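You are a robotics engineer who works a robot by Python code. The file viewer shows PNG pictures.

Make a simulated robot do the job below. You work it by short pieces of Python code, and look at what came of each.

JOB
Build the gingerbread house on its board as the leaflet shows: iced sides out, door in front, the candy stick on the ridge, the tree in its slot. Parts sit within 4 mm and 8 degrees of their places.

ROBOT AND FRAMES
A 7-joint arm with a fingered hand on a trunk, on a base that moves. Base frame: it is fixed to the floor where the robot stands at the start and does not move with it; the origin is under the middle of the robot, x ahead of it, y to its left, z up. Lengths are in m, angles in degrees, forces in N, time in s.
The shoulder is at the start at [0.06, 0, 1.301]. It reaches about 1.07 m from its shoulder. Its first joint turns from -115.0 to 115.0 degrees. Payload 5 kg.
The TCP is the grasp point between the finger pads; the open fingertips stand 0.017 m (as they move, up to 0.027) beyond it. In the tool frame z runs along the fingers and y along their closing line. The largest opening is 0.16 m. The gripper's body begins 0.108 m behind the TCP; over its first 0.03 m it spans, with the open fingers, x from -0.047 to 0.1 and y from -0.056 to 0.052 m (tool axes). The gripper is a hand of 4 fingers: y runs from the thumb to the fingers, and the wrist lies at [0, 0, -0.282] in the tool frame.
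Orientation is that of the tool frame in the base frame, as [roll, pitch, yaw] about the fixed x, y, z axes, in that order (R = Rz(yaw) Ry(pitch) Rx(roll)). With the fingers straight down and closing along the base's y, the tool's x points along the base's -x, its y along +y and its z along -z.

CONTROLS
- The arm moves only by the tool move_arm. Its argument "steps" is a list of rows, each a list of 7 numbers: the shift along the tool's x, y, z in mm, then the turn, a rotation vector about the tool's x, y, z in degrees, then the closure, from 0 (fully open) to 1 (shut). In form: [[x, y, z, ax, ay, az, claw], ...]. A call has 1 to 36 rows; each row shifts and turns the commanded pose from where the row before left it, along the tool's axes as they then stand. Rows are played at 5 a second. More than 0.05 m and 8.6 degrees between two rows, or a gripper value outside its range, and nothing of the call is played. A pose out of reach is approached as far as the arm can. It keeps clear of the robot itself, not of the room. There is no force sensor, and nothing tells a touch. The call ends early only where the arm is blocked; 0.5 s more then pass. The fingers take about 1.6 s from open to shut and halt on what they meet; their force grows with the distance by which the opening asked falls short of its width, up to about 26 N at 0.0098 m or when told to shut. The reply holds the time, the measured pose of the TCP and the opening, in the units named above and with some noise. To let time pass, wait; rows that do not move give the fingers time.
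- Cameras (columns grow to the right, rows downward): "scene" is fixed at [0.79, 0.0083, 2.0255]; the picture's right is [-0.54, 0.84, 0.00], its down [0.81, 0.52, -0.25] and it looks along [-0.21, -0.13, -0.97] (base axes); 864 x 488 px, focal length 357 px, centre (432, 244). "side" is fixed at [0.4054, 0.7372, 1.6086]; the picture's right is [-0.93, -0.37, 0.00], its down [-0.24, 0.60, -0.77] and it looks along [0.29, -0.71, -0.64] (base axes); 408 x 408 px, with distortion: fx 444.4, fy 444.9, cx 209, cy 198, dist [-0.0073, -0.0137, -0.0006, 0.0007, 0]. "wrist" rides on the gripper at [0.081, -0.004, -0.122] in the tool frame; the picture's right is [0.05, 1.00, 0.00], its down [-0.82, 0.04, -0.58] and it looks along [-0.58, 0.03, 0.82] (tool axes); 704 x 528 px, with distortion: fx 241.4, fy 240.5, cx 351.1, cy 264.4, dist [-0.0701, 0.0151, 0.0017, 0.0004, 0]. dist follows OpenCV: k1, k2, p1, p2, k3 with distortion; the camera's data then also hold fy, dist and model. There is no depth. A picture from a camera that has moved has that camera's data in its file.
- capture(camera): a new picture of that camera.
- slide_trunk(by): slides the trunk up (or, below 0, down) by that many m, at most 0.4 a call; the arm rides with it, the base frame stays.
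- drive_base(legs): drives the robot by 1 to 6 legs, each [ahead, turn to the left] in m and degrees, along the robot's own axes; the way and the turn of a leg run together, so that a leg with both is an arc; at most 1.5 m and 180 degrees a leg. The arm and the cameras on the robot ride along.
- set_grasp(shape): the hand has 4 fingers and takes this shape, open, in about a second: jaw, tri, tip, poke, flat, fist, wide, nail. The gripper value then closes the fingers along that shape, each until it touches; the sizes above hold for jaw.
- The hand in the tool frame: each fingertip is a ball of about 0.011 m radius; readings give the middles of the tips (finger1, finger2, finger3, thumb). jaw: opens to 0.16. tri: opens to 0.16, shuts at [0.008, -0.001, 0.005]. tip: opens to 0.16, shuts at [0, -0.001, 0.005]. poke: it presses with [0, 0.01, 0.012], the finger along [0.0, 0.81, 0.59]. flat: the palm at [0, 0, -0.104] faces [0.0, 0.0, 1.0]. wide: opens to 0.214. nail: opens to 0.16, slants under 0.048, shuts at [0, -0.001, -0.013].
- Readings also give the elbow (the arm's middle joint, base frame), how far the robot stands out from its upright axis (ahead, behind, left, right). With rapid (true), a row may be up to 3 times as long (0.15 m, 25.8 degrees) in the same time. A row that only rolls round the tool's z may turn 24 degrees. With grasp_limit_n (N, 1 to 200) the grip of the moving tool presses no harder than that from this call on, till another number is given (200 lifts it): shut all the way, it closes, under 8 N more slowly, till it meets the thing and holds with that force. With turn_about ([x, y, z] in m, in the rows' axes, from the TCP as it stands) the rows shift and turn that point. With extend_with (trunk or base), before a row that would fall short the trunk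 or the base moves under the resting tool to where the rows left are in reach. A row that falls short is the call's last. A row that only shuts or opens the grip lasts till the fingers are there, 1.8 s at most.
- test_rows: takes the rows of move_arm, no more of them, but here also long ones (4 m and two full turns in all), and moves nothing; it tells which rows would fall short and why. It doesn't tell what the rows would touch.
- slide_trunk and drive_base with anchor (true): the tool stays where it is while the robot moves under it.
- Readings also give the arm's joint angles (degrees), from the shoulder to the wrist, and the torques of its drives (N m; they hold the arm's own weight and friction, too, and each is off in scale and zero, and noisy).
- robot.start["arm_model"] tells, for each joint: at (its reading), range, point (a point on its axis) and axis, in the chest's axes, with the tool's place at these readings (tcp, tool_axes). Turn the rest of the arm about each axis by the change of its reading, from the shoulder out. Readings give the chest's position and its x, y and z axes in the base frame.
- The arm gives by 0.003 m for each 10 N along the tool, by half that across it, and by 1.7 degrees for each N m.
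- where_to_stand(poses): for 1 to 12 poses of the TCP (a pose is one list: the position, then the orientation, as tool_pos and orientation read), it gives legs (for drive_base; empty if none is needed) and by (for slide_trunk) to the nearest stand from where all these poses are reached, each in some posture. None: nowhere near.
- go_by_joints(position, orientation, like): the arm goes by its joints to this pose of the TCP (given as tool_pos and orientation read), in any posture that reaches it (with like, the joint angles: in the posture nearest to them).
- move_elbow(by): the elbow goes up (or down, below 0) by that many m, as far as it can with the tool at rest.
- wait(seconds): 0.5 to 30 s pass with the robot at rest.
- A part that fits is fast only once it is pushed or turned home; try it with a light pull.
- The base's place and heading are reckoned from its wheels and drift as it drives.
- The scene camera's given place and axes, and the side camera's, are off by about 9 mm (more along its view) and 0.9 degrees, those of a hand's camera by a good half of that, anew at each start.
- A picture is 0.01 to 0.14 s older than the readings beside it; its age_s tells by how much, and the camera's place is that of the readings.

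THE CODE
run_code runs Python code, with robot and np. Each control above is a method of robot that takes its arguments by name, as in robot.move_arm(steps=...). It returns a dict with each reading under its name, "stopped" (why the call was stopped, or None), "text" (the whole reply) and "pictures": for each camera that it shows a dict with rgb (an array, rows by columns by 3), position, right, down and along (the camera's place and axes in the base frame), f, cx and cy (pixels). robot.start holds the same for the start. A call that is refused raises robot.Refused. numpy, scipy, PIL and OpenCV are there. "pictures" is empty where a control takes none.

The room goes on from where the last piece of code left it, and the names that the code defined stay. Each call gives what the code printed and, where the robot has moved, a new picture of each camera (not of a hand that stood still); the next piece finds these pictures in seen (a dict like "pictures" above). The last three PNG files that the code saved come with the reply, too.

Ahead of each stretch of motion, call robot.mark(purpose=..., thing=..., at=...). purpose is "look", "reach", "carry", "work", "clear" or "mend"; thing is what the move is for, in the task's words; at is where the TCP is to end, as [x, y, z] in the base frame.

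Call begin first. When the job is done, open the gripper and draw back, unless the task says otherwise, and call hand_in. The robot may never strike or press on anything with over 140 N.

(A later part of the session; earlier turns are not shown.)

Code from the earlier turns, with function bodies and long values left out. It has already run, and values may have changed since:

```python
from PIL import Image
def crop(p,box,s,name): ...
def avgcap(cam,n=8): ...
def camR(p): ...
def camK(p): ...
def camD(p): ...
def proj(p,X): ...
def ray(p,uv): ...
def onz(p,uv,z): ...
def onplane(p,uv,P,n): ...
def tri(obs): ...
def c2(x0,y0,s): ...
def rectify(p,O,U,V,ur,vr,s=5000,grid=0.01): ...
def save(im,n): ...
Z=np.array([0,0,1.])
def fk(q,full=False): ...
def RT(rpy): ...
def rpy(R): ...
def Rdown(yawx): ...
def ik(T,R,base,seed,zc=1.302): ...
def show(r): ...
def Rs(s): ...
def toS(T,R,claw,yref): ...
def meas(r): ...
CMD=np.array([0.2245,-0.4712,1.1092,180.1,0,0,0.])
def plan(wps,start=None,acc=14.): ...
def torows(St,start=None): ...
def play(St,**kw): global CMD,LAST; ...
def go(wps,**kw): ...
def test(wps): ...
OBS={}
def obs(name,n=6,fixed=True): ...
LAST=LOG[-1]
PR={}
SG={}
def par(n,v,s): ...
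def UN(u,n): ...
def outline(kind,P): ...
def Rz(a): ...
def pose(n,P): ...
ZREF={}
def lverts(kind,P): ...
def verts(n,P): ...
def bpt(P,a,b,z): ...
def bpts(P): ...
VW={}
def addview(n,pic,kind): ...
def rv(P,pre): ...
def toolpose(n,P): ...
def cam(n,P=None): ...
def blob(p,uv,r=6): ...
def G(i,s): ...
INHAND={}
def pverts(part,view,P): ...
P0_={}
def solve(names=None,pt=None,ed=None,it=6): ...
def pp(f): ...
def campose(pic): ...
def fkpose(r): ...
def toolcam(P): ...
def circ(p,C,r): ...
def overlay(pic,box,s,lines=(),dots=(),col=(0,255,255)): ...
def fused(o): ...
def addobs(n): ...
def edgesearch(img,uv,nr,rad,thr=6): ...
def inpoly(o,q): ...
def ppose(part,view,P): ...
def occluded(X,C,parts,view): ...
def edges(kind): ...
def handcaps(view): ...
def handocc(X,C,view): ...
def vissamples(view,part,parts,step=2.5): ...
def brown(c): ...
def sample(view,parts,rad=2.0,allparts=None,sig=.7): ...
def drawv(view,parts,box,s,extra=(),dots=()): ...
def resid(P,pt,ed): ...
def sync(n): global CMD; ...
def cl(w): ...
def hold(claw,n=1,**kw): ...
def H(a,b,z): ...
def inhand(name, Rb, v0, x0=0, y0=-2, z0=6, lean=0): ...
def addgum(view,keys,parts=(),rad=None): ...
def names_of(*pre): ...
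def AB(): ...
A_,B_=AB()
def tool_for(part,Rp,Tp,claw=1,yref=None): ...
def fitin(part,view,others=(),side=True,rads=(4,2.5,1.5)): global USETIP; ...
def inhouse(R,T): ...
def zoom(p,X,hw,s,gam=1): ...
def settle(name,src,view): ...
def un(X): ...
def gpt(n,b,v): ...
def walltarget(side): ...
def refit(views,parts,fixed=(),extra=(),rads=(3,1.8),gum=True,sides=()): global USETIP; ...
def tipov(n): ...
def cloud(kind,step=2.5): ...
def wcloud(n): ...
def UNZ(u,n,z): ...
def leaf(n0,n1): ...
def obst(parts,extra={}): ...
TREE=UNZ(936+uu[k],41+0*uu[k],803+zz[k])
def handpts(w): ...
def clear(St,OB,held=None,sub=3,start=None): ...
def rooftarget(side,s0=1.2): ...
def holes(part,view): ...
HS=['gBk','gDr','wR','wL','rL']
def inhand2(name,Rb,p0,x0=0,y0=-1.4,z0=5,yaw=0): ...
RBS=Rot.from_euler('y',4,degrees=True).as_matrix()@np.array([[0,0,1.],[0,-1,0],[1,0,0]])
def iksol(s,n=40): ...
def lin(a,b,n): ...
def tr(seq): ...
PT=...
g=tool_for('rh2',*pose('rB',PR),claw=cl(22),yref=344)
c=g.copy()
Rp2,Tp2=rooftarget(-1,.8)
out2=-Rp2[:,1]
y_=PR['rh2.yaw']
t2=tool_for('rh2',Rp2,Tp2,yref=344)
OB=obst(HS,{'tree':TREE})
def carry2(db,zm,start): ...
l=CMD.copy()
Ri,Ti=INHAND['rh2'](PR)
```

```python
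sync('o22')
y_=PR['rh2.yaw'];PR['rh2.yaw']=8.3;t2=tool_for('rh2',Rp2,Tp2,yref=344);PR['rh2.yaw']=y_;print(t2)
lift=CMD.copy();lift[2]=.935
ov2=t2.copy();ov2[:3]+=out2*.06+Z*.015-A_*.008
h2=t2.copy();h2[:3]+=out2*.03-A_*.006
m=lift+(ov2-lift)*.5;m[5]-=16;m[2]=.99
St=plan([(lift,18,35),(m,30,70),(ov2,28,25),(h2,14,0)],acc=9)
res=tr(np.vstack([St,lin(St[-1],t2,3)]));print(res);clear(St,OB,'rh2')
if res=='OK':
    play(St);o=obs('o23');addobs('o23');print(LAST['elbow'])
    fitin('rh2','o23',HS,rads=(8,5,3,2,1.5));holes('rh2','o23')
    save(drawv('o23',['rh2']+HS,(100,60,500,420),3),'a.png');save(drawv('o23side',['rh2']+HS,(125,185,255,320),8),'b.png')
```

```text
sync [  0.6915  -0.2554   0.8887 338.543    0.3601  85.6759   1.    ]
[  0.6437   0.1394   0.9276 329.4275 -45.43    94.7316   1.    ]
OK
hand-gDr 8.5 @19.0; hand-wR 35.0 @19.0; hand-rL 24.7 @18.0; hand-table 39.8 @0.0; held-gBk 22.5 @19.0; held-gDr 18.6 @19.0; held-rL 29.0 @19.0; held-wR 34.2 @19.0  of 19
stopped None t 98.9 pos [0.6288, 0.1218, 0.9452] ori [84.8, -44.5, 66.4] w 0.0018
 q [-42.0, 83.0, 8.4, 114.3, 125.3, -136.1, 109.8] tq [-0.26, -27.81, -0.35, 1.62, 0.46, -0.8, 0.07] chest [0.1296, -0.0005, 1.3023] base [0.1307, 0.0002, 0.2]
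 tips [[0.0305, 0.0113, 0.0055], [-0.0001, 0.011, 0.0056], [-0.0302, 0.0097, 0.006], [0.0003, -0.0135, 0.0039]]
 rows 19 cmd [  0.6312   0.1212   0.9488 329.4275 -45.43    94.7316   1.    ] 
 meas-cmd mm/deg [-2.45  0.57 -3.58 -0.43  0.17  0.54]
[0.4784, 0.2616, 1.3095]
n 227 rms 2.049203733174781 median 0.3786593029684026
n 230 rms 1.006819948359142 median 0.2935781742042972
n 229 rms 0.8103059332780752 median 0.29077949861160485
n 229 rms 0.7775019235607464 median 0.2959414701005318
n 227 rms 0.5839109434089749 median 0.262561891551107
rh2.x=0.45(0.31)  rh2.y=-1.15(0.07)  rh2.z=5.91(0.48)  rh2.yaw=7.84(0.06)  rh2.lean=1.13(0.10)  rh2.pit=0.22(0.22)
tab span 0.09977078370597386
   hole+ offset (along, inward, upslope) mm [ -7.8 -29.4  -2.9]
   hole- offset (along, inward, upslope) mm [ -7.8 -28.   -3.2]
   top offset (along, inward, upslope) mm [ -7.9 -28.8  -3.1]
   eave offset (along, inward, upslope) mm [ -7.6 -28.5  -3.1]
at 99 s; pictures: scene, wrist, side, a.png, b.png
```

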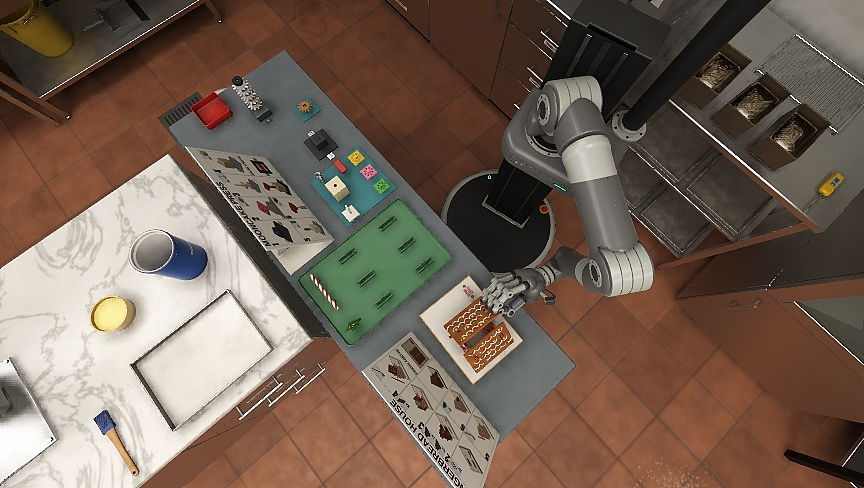

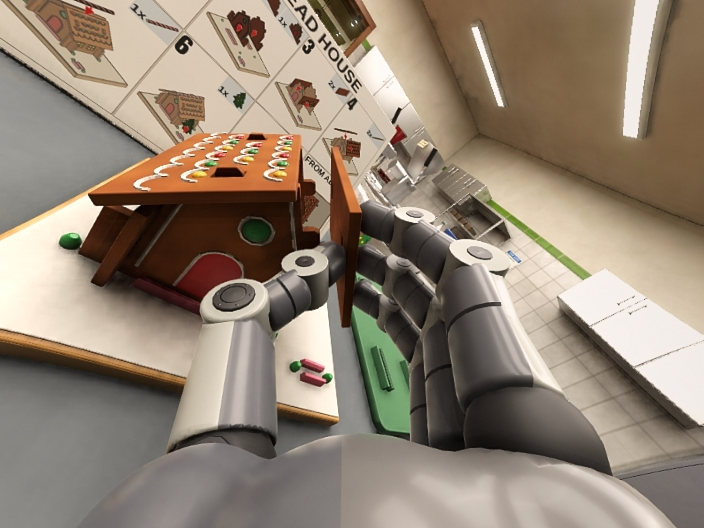

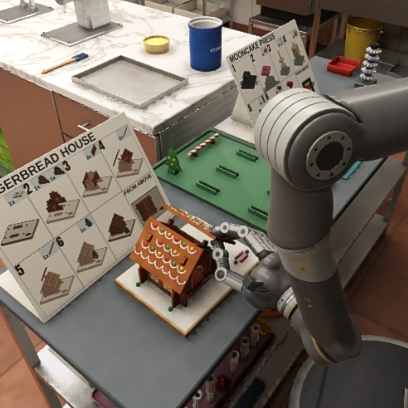

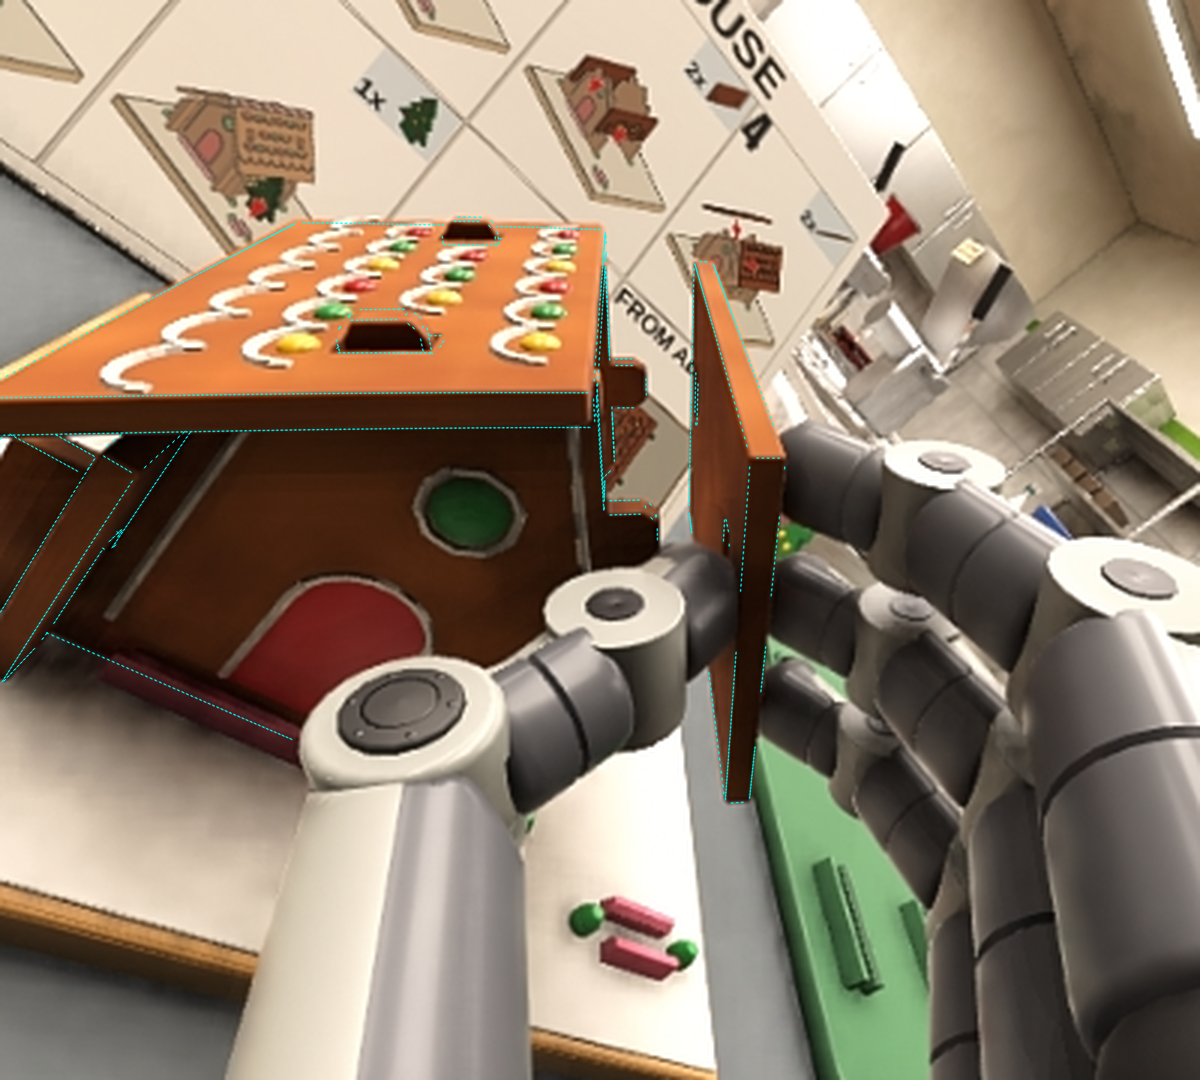

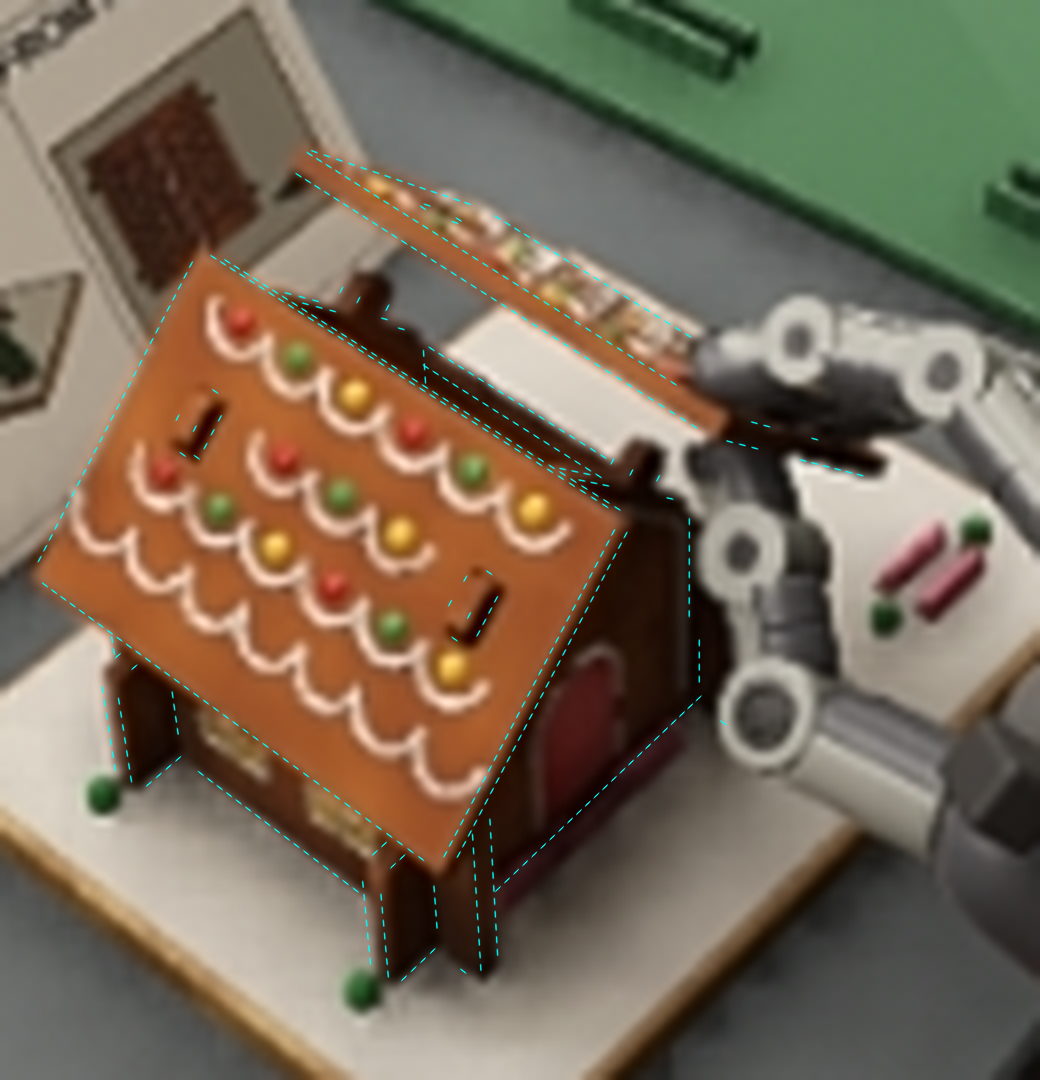

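```python
addgum('o23',['t1','t2'])
P0_['rh2.z']=5.1;SG['rh2.z']=.6
refit({'o23':['gBk','gDr','rL','wL','rh2'],'o23side':['rh2','rL'],'o23scene':['rh2','rL'],'o20side':['rL'],'o20scene':['rL']},['rh2','rL'],fixed=['gBk','gDr','wL','wR'],rads=(3,2,1.5))
holes('rh2','o23');holes('rL','o23')
sync('o23');Rp2,Tp2=rooftarget(-1,1.0);out2=-Rp2[:,1]
t2=tool_for('rh2',Rp2,Tp2-A_*.0005);print(t2)
R=Rs(t2);th=R@np.array([0,-.0138,.004])+t2[:3];Rg,Tg=pose('gDr',PR);print('thumb centre to gable face mm',-(Rg.T@(th-Tg))[1]*1000-PR['t']/2)
a=t2.copy();a[:3]+=out2*.018-A_*.0003
St=plan([(a,6,1.5),(t2,4,0)]);clear(St,obst(HS),'rh2');print(tr(St))
save(drawv('o23',['rh2']+HS,(200,110,400,340),5),'a.png');save(drawv('o23scene',['rh2']+HS,(435,285,535,385),10),'b.png')
```

```text
o23 t1 [ 0.3 -0.8]; o23 t2 [ 1.1 -1.6]; 
n 1114 rms 0.8202797988614063 median 0.27253989766853315
n 1112 rms 0.6380207901300337 median 0.24409573119606237
n 1099 rms 0.5312288772936244 median 0.23117014010033363
rh2  house frame mm [ -8.5 -94.7  88.1] yaw,lean,pitch [ -1.51 -44.82  -0.97]
rh2.x=0.53(0.27)  rh2.y=-1.14(0.07)  rh2.z=5.61(0.35)  rh2.yaw=7.80(0.06)  rh2.lean=1.07(0.10)  rh2.pit=0.23(0.21)
rL  house frame mm [-1.  73.2 70.4] yaw,lean,pitch [179.93 -44.99   0.18]
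o23:0=-0.89(0.13)  o23:1=0.65(0.11)  o23:2=-0.01(0.12)  o23:3=0.08(0.05)  o23:4=0.01(0.06)  o23:5=0.02(0.05)
tab span 0.09977078370597386
   hole+ offset (along, inward, upslope) mm [ -9.1 -29.1  -2.6]
   hole- offset (along, inward, upslope) mm [ -9.1 -27.7  -2.9]
   top offset (along, inward, upslope) mm [ -9.2 -28.5  -2.8]
   eave offset (along, inward, upslope) mm [ -8.9 -28.2  -2.8]
tab span 0.09953006928438975
   hole+ offset (along, inward, upslope) mm [ 0.9 -0.5 -0.2]
   hole- offset (along, inward, upslope) mm [ 0.9 -0.9 -0.4]
   top offset (along, inward, upslope) mm [ 0.9 -0.7 -0.3]
   eave offset (along, inward, upslope) mm [ 1.  -0.7 -0.3]
sync [  0.6281   0.123    0.9456 329.0661 -45.1792  95.1578   1.    ]
tab span 0.09977078370597386
[  0.643    0.1399   0.9277 330.1321 -45.4918  94.253    1.    ]
thumb centre to gable face mm 15.045185710145581
hand-gDr 1.6 @7.0; hand-wR 17.6 @7.0; hand-wL 36.5 @7.0; hand-rL 7.9 @7.0; held-gBk 0.3 @7.0; held-gDr 0.2 @7.0; held-wR 4.7 @7.0; held-rL 1.1 @7.0  of 7
OK
at 99 s; pictures: scene, wrist, side, a.png, b.png
```

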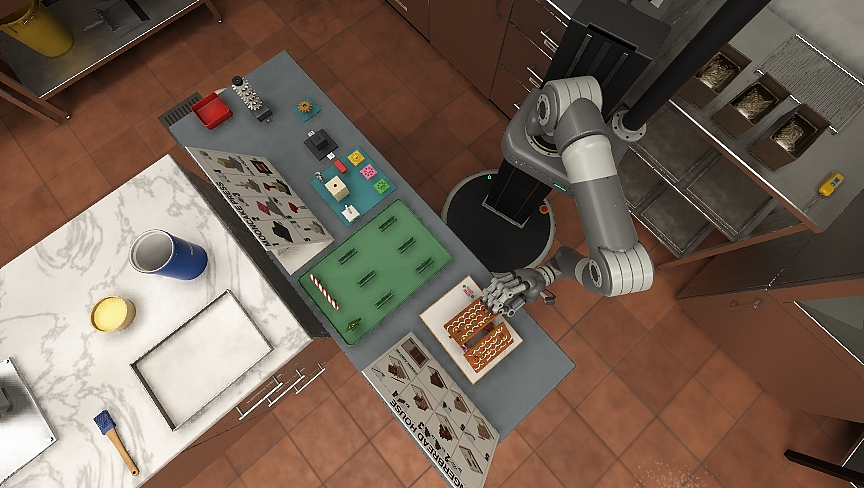

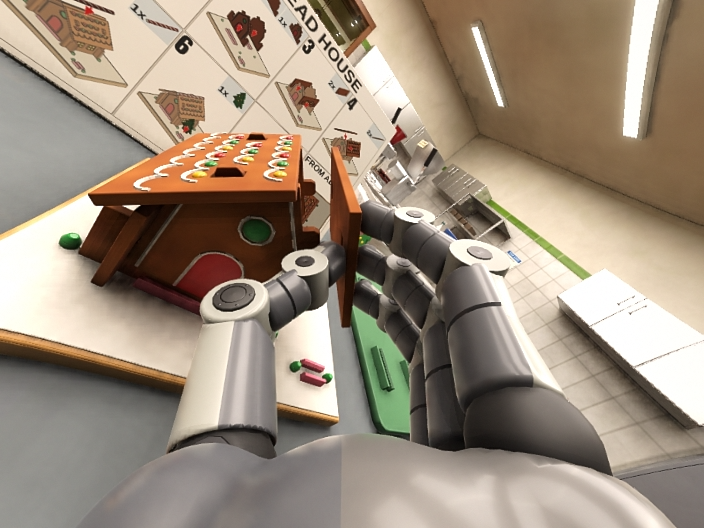

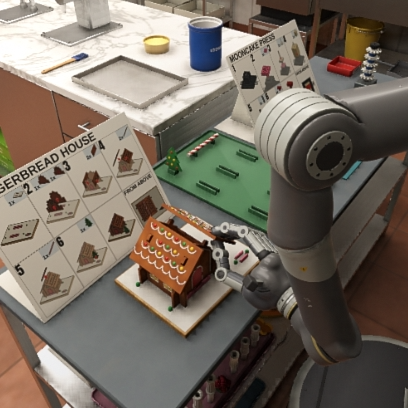

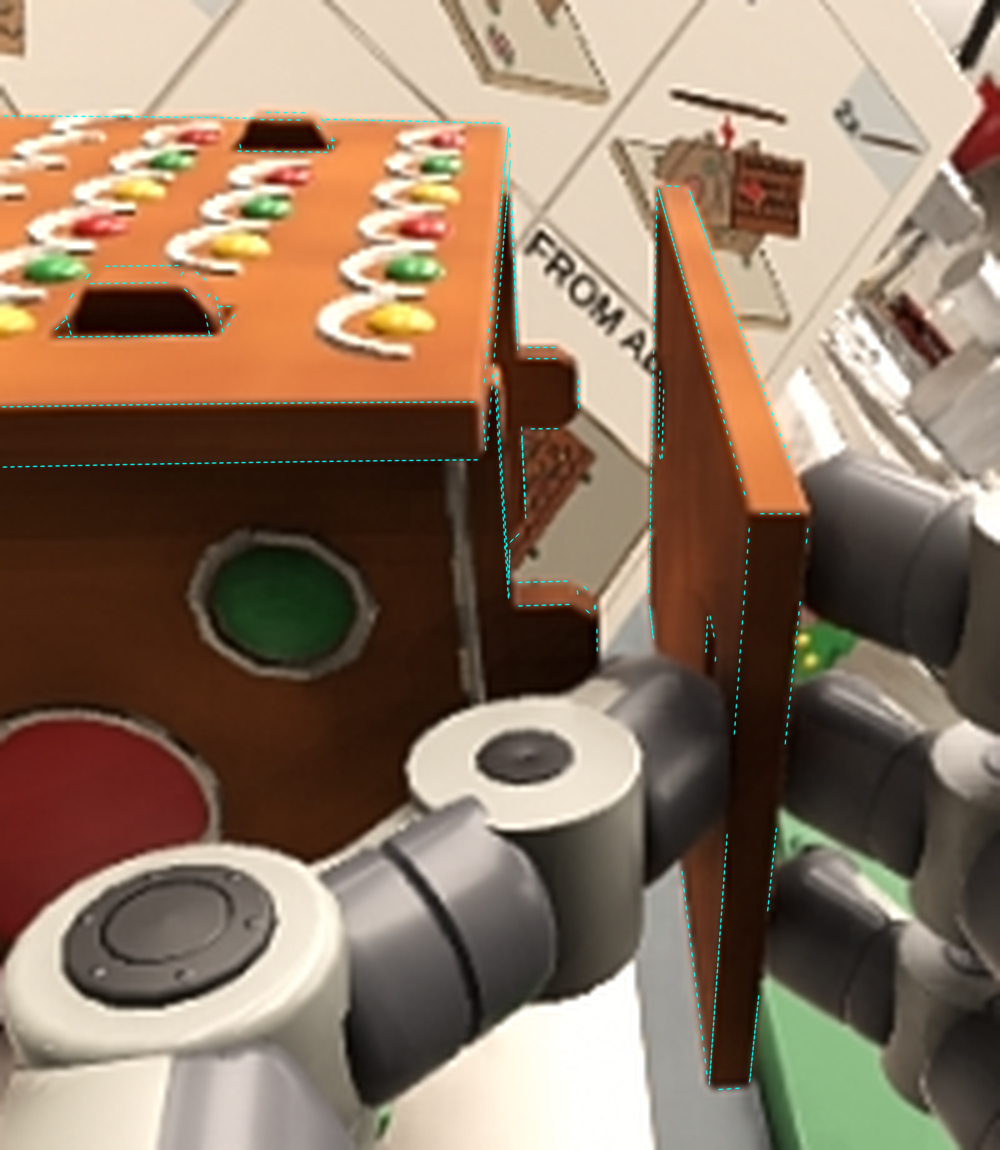

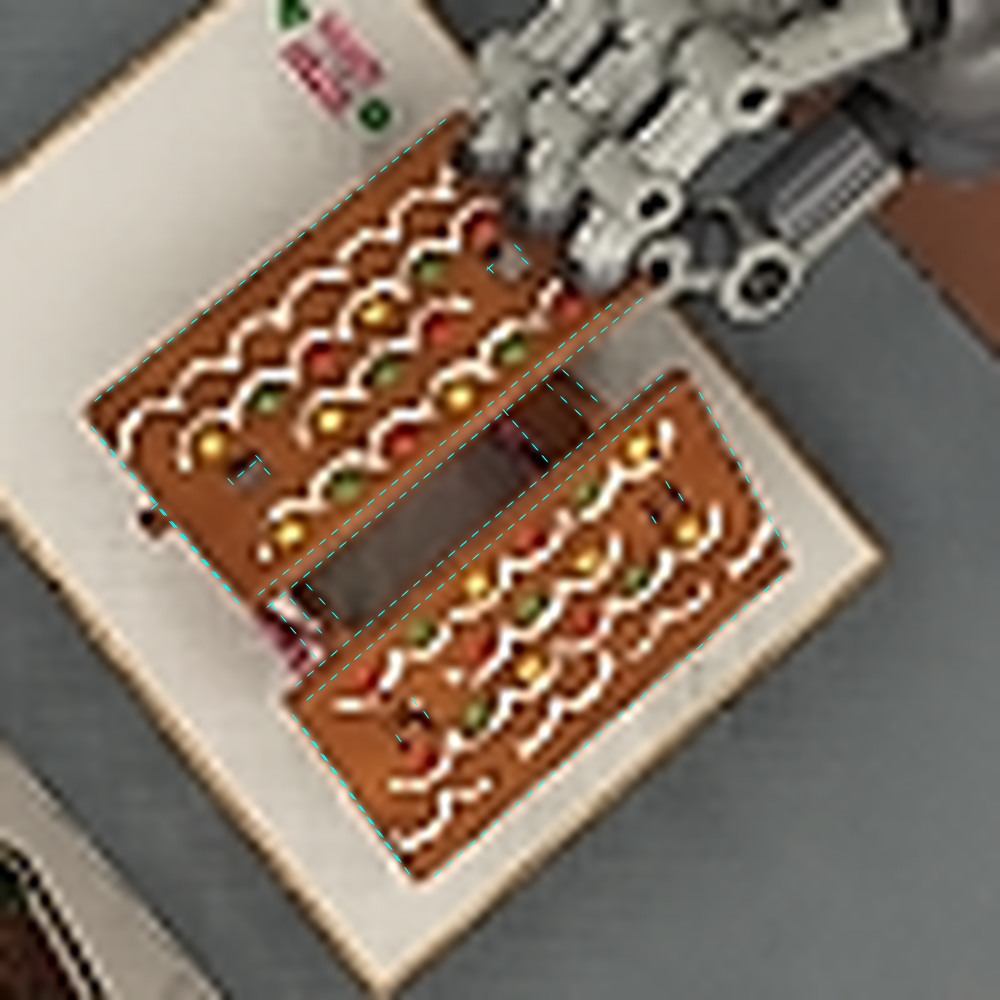

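```python
robot.mark(purpose='carry',thing='right roof panel',at=list(t2[:3]))
a=t2.copy();a[:3]+=out2*.0155
go([(a,6,0)]);o=obs('o24');addobs('o24');addgum('o24',['t1','t2'])
refit({'o24':['gBk','gDr','rL','wL','rh2'],'o24side':['rh2'],'o24scene':['rh2']},['rh2'],fixed=HS,rads=(3,2,1.5))
holes('rh2','o24')
save(drawv('o24',['rh2']+HS,(200,110,400,340),5),'a.png')
```

```text
stopped None t 100.1 pos [0.6413, 0.1285, 0.9391] ori [85.4, -44.2, 66.5] w 0.0018
 q [-40.6, 83.5, 8.7, 112.5, 122.9, -136.1, 107.5] tq [-0.25, -26.87, -0.96, 1.71, 0.36, -0.8, 0.18] chest [0.1298, -0.0006, 1.3023] base [0.1307, 0.0002, 0.2]
 tips [[0.0305, 0.0113, 0.0055], [-0.0001, 0.011, 0.0056], [-0.0302, 0.0097, 0.006], [0.0003, -0.0135, 0.0039]]
 rows 3 cmd [  0.6394   0.1295   0.9387 330.1321 -45.4918  94.253    1.    ] 
 meas-cmd mm/deg [ 1.85 -1.02  0.45 -0.22 -0.12  0.46]
o24 t1 [-0.2 -1.2]; o24 t2 [ 0.7 -2.2]; 
n 667 rms 1.0540830827442509 median 0.36794706438642694
n 662 rms 0.7356147853347915 median 0.27475309724537994
n 650 rms 0.6390705481494215 median 0.25409101714550264
rh2  house frame mm [  0.6 -85.2  80.8] yaw,lean,pitch [ -0.69 -45.1   -0.58]
rh2.x=0.57(0.27)  rh2.y=-1.11(0.07)  rh2.z=5.62(0.34)  rh2.yaw=7.80(0.06)  rh2.lean=1.07(0.10)  rh2.pit=0.26(0.20)
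o24:0=-2.01(0.12)  o24:1=0.27(0.09)  o24:2=-0.66(0.09)  o24:3=0.12(0.04)  o24:4=-0.18(0.05)  o24:5=0.04(0.04)
tab span 0.09977078370597386
   hole+ offset (along, inward, upslope) mm [ -0.3 -16.4  -0.9]
   hole- offset (along, inward, upslope) mm [ -0.3 -16.   -1.6]
   top offset (along, inward, upslope) mm [ -0.5 -16.1  -1.2]
   eave offset (along, inward, upslope) mm [  0.1 -16.3  -1.2]
at 100 s; pictures: scene, wrist, side, a.png
```

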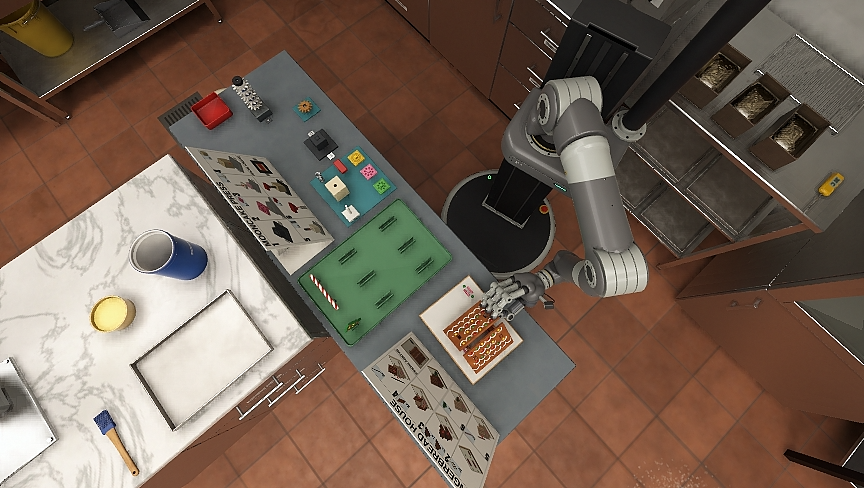

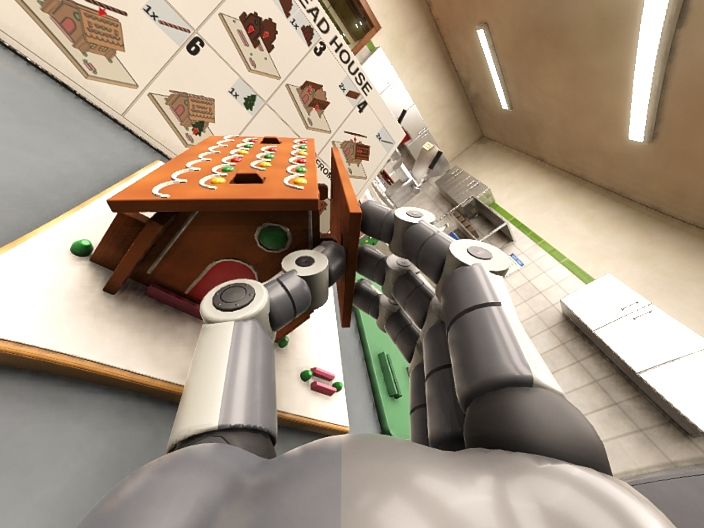

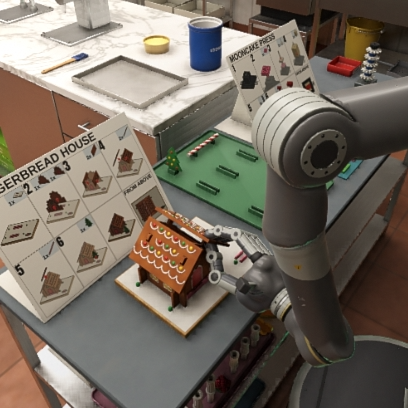

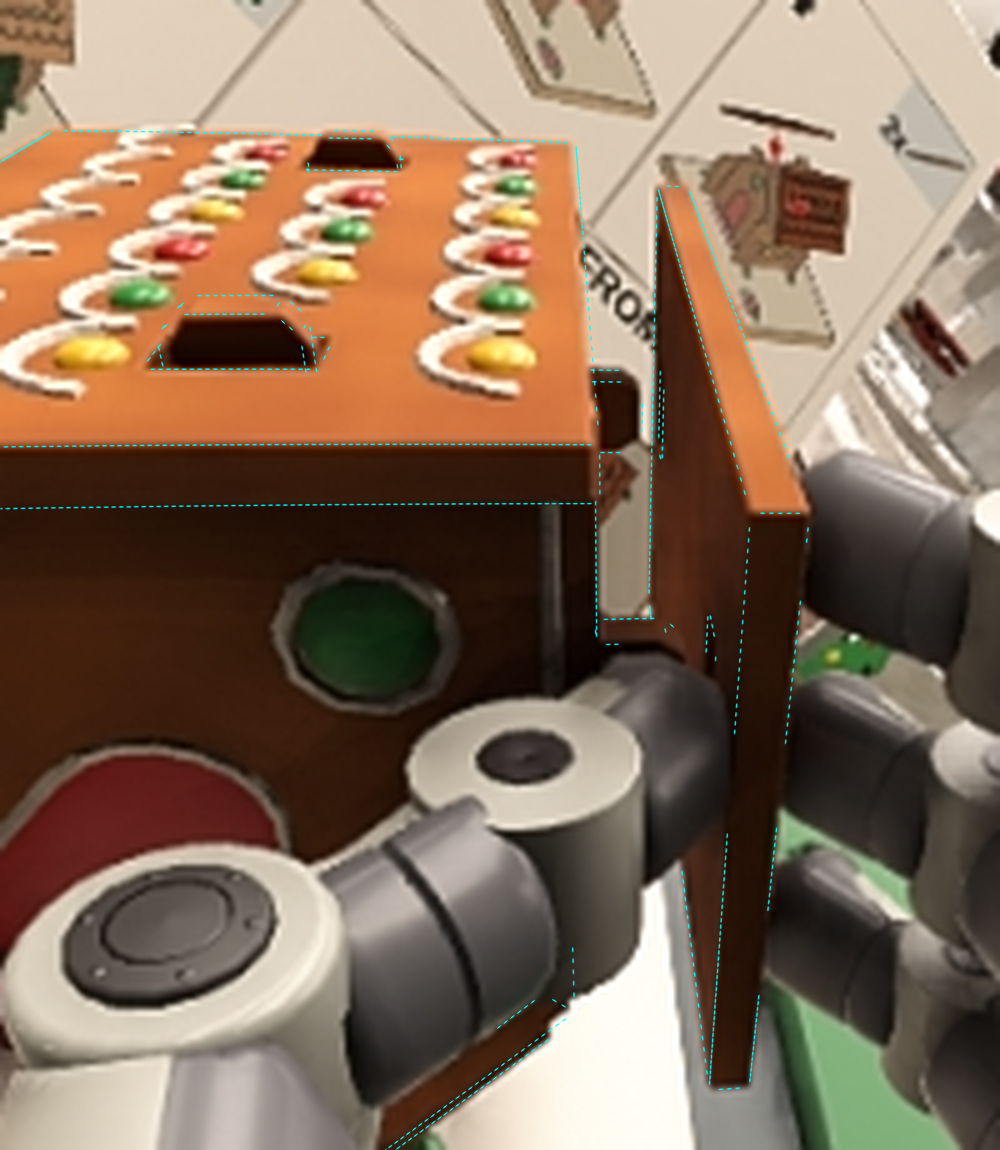

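```python
sync('o24');Rp2,Tp2=rooftarget(-1,1.0)
t2=tool_for('rh2',Rp2,Tp2-A_*.0009+out2*.0003);print(t2)
robot.mark(purpose='carry',thing='right roof panel',at=list(t2[:3]))
a=t2.copy();a[:3]+=out2*.013
go([(a,4,1),(t2,4,0)]);o=obs('o25');addobs('o25');addgum('o25',['t1','t2'])
refit({'o25':['gBk','gDr','rL','wL','rh2'],'o25side':['rh2'],'o25scene':['rh2']},['rh2'],fixed=HS,rads=(3,2,1.5))
holes('rh2','o25')
save(drawv('o25',['rh2']+HS,(220,110,420,340),5),'a.png');save(drawv('o25side',['rh2']+HS,(125,195,245,320),8),'b.png');crop(o['scene'],(435,285,535,385),9,'c.png')
```

```text
sync [  0.6394   0.1287   0.9384 329.8429 -45.5044  94.8783   1.    ]
tab span 0.09977078370597386
[  0.6425   0.1398   0.9279 330.1388 -45.4894  94.2787   1.    ]
stopped None t 101.3 pos [0.6434, 0.1358, 0.9312] ori [85.7, -44.0, 65.8] w 0.0017
 q [-40.6, 84.5, 9.4, 109.9, 122.6, -135.7, 105.4] tq [-3.83, -24.57, 3.13, -0.53, -1.69, -1.12, 0.11] chest [0.1287, -0.001, 1.3026] base [0.1306, 0.0002, 0.2]
 tips [[0.0299, 0.0119, 0.006], [-0.0001, 0.011, 0.0056], [-0.0302, 0.0097, 0.006], [0.0003, -0.0135, 0.0039]]
 rows 4 cmd [  0.6425   0.1398   0.9279 330.1388 -45.4894  94.2787   1.    ] 
 meas-cmd mm/deg [ 0.9  -4.02  3.35 -0.52 -0.34  0.16]
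o25 t1 [-0.1 -0.8]; o25 t2 [ 0.8 -1.8]; 
n 397 rms 1.3672924121046173 median 0.5098706183987911
n 460 rms 0.9469367082535943 median 0.4959648011066485
n 445 rms 0.842795221356286 median 0.47005035265932804
rh2  house frame mm [  0.9 -74.6  72.9] yaw,lean,pitch [ -0.07 -45.07  -0.63]
rh2.x=1.59(0.31)  rh2.y=-2.56(0.09)  rh2.z=4.68(0.40)  rh2.yaw=8.29(0.15)  rh2.lean=1.39(0.16)  rh2.pit=-0.77(0.29)
o25:0=-1.56(0.14)  o25:1=-0.91(0.10)  o25:2=0.49(0.12)  o25:3=-0.10(0.05)  o25:4=-0.03(0.06)  o25:5=0.14(0.05)
tab span 0.09977078370597386
   hole+ offset (along, inward, upslope) mm [-0.6 -3.   1.5]
   hole- offset (along, inward, upslope) mm [-0.6 -3.4 -0. ]
   top offset (along, inward, upslope) mm [-1.2 -3.1  0.7]
   eave offset (along, inward, upslope) mm [ 0.3 -3.2  0.7]
at 101 s; pictures: scene, wrist, side, a.png, b.png, c.png
```

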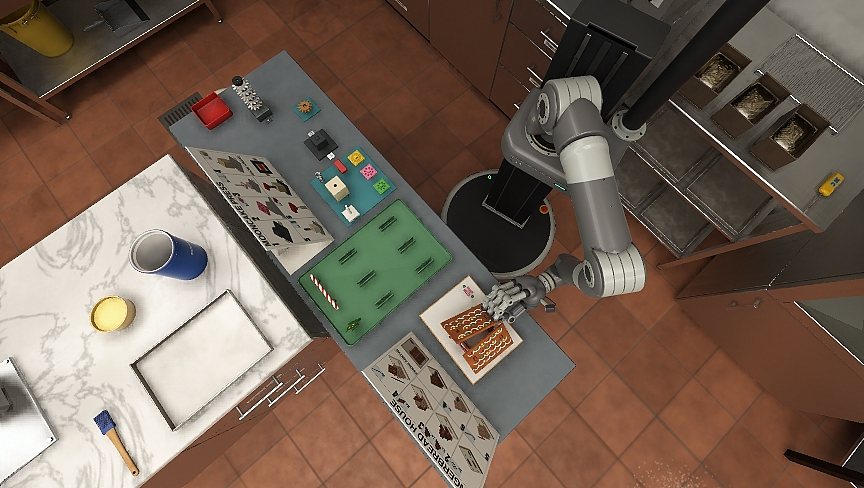

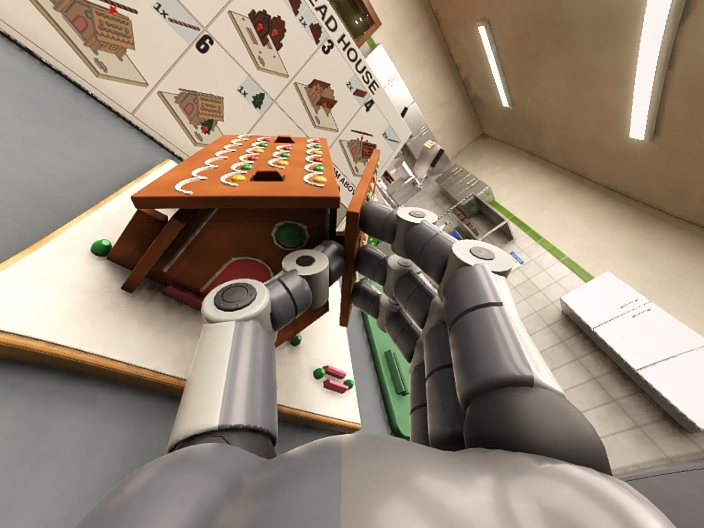

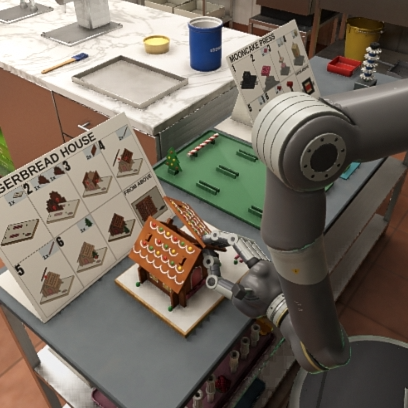

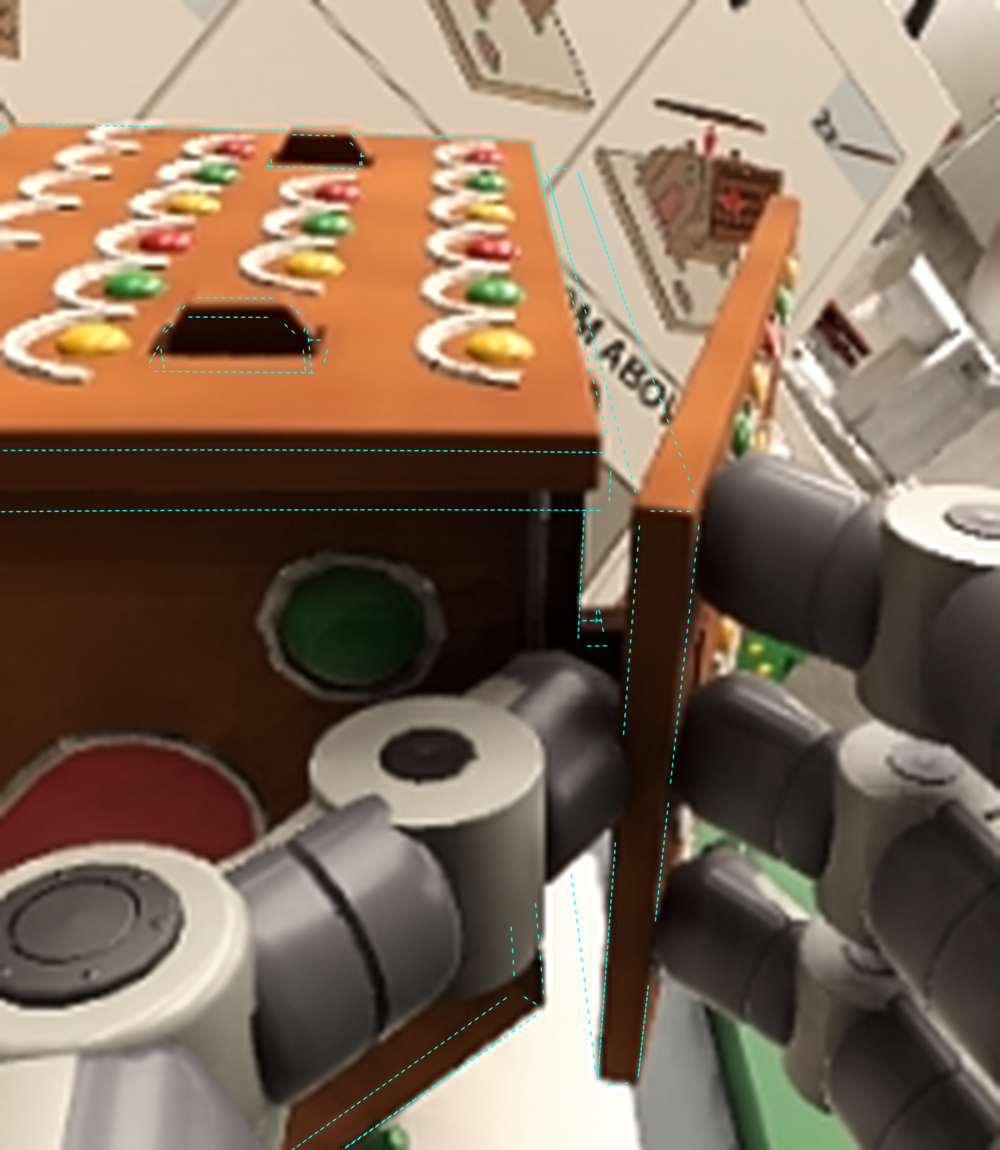

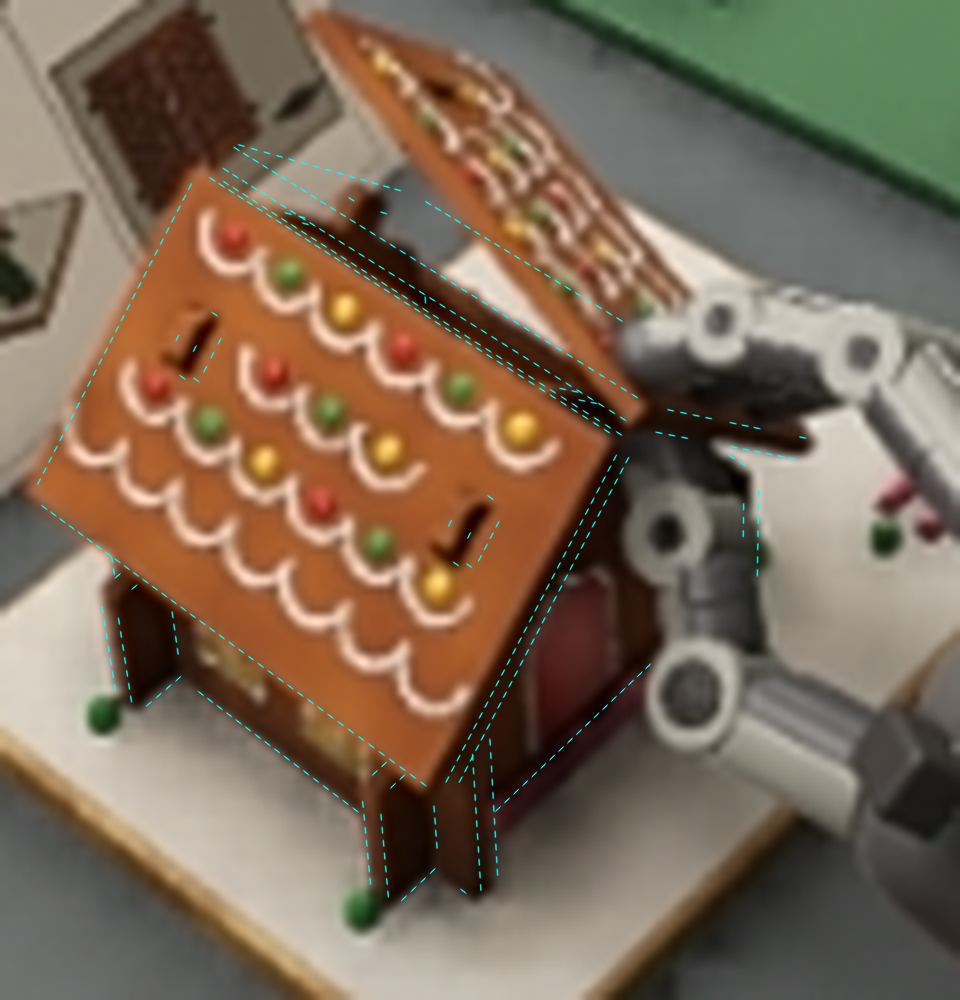

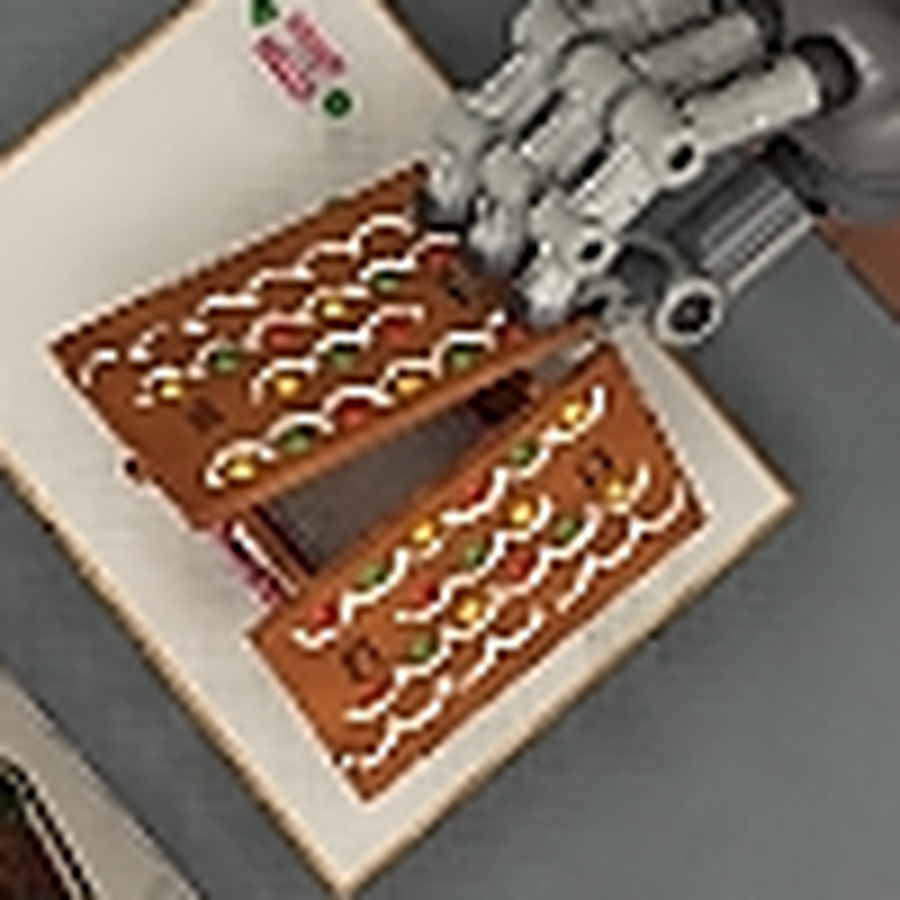

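```python
PRb=dict(PR)
for k,v in(('x',.57),('y',-1.1),('z',5.6),('yaw',-10),('lean',1),('pit',.2)):PR['rh2.'+k]=P0_['rh2.'+k]=v
SG['rh2.z']=2;SG['rh2.yaw']=10
for i in range(6):PR['o25:%d'%i]=0;PR['o24:%d'%i]=0
k=c2(220,110,5)
pt=[('o25',('rh2',13),k(769,197),.7),('o25',('rh2',1),k(798,199),.7),('o25',('rh2',14),k(638,509),.7),('o25',('rh2',2),k(695,513),.7),('o25',('rh2',15),k(599,1078),.7),('o25',('rh2',3),k(636,1081),.7)]
USETIP=False;solve(names_of('rh2.'),pt,[],6);USETIP=True
fitin('rh2','o25',HS,rads=(2.5,2,1.5));holes('rh2','o25')
Ri,Ti=INHAND['rh2'](PR);print('tips in plate',[np.round(Ri.T@(np.array(t)-Ti)*1000,1) for t in LAST['fingertips']])
def clone(a,b):
    ZREF[b]='zb'
    for k,s in(('x',2),('y',2),('dz',.3),('yaw',1),('lean',3),('pit',.1)):par(b+'.'+k,PR[a+'.'+k],s if b[0]!='r' else 3);P0_[b+'.'+k]=PR[a+'.'+k]
USETIP=False
for v in('o23','o24','o25'):
    for i in range(6):PR[v+':%d'%i]=0
    for n in('gDr','gBk','rL'):clone(n,n+'_t')
    ps=['gDr_t','gBk_t','rL_t']
    for rad in(5,3,1.5):
        e=sample(v,ps,rad,ps+['wL'])+sample(v+'side',ps,2,ps+['wL'],sig=1.)+sample(v+'scene',['rL_t'],2,ps,sig=1.)
        solve(names_of('gDr_t','gBk_t','rL_t',v+':'),[x for x in PT if x[0]==v],e,3)
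    print(v,'pose corr',[round(PR[v+':%d'%i],2) for i in range(6)])
    for n in ps:print(n,end='');inhouse(*pose(n,PR))
    R,T=toolpose(v,PR);th=R@VW[v]['tips'][3]+T;Rg,Tg=pose('gDr_t',PR);print('  thumb in door gable frame',np.round(Rg.T@(th-Tg)*1000,1))
USETIP=True
save(drawv('o25',['rh2']+ps,(220,110,420,340),5),'a.png')
save(np.hstack([np.array(Image.fromarray(OBS[v]['side']['rgb']).crop((150,210,225,310)).resize((600,800),Image.BICUBIC)) for v in('o23','o24','o25')]),'b.png')
for v in('o23','o24','o25'):print(OBS[v]['r']['joint torques'])
```

```text
n 12 rms 0.4271957959924126 median 0.3165994349787533
n 209 rms 0.8530070517156791 median 0.41486228675806663
n 216 rms 0.801967838728281 median 0.3719730421233876
n 212 rms 0.6115133330263126 median 0.3040787297603674
rh2.x=1.19(0.35)  rh2.y=-0.58(0.07)  rh2.z=5.46(0.54)  rh2.yaw=-9.75(0.07)  rh2.lean=1.04(0.10)  rh2.pit=0.26(0.22)
tab span 0.09977078370597386
   hole+ offset (along, inward, upslope) mm [ -3.6 -40.5   0.1]
   hole- offset (along, inward, upslope) mm [ 1.2 -9.9 -0.1]
   top offset (along, inward, upslope) mm [ -1.2 -25.    0. ]
   eave offset (along, inward, upslope) mm [ -1.1 -25.5   0. ]
tips in plate [array([-63.4, -11.3,  90.8]), array([-65.9, -11.4,  60.9]), array([-67.7, -11. ,  30.8]), array([-71.7,  12.4,  61. ])]
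n 599 rms 1.0536261885967686 median 0.26744360943539286
n 591 rms 0.6662331245759862 median 0.2337681353922277
n 586 rms 0.54850199014007 median 0.21479194382361838
o23 pose corr [np.float64(-0.48), np.float64(0.17), np.float64(-0.06), np.float64(0.1), np.float64(-0.0), np.float64(-0.07)]
gDr_t  house frame mm [-49.4  -0.7   3.4] yaw,lean,pitch [-89.54  -0.38  -0.04]
gBk_t  house frame mm [52.  -0.9  3.5] yaw,lean,pitch [91.88 -0.82 -0.03]
rL_t  house frame mm [-0.6 72.8 70.4] yaw,lean,pitch [179.77 -45.01   0.04]
  thumb in door gable frame [ 40.9 -27.2 118.6]
n 526 rms 1.2146543907377565 median 0.31867841206588454
n 525 rms 0.7076295059482957 median 0.2561268401330926
n 526 rms 0.5667012078302264 median 0.2481522905576038
o24 pose corr [np.float64(-0.98), np.float64(-0.05), np.float64(-0.07), np.float64(0.05), np.float64(-0.01), np.float64(-0.06)]
gDr_t  house frame mm [-49.   -0.5   3.6] yaw,lean,pitch [-89.05  -1.29   0.  ]
gBk_t  house frame mm [52.  -0.7  3.5] yaw,lean,pitch [92.01  0.38 -0.05]
rL_t  house frame mm [ 1.6 73.2 69.9] yaw,lean,pitch [179.87 -45.03   0.05]
  thumb in door gable frame [ 31.7 -20.3 111.4]
n 475 rms 1.4199381744001225 median 0.4584560299184889
n 437 rms 0.7804297455322746 median 0.297925623508376
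n 441 rms 0.5907974739145941 median 0.27922796796323623
o25 pose corr [np.float64(-0.59), np.float64(-0.14), np.float64(-0.12), np.float64(0.04), np.float64(-0.02), np.float64(-0.08)]
gDr_t  house frame mm [-49.2   1.2   3.6] yaw,lean,pitch [-89.02  -1.75   0.03]
gBk_t  house frame mm [51.7 -0.9  3.5] yaw,lean,pitch [91.48  0.14 -0.06]
rL_t  house frame mm [ 3.2 73.6 69.4] yaw,lean,pitch [179.37 -44.85   0.2 ]
  thumb in door gable frame [ 24.4 -20.6 102.6]
[-0.26, -27.81, -0.35, 1.62, 0.46, -0.8, 0.07]
[-0.25, -26.87, -0.96, 1.71, 0.36, -0.8, 0.18]
[-3.83, -24.57, 3.13, -0.53, -1.69, -1.12, 0.11]
at 101 s; pictures: a.png, b.png
```

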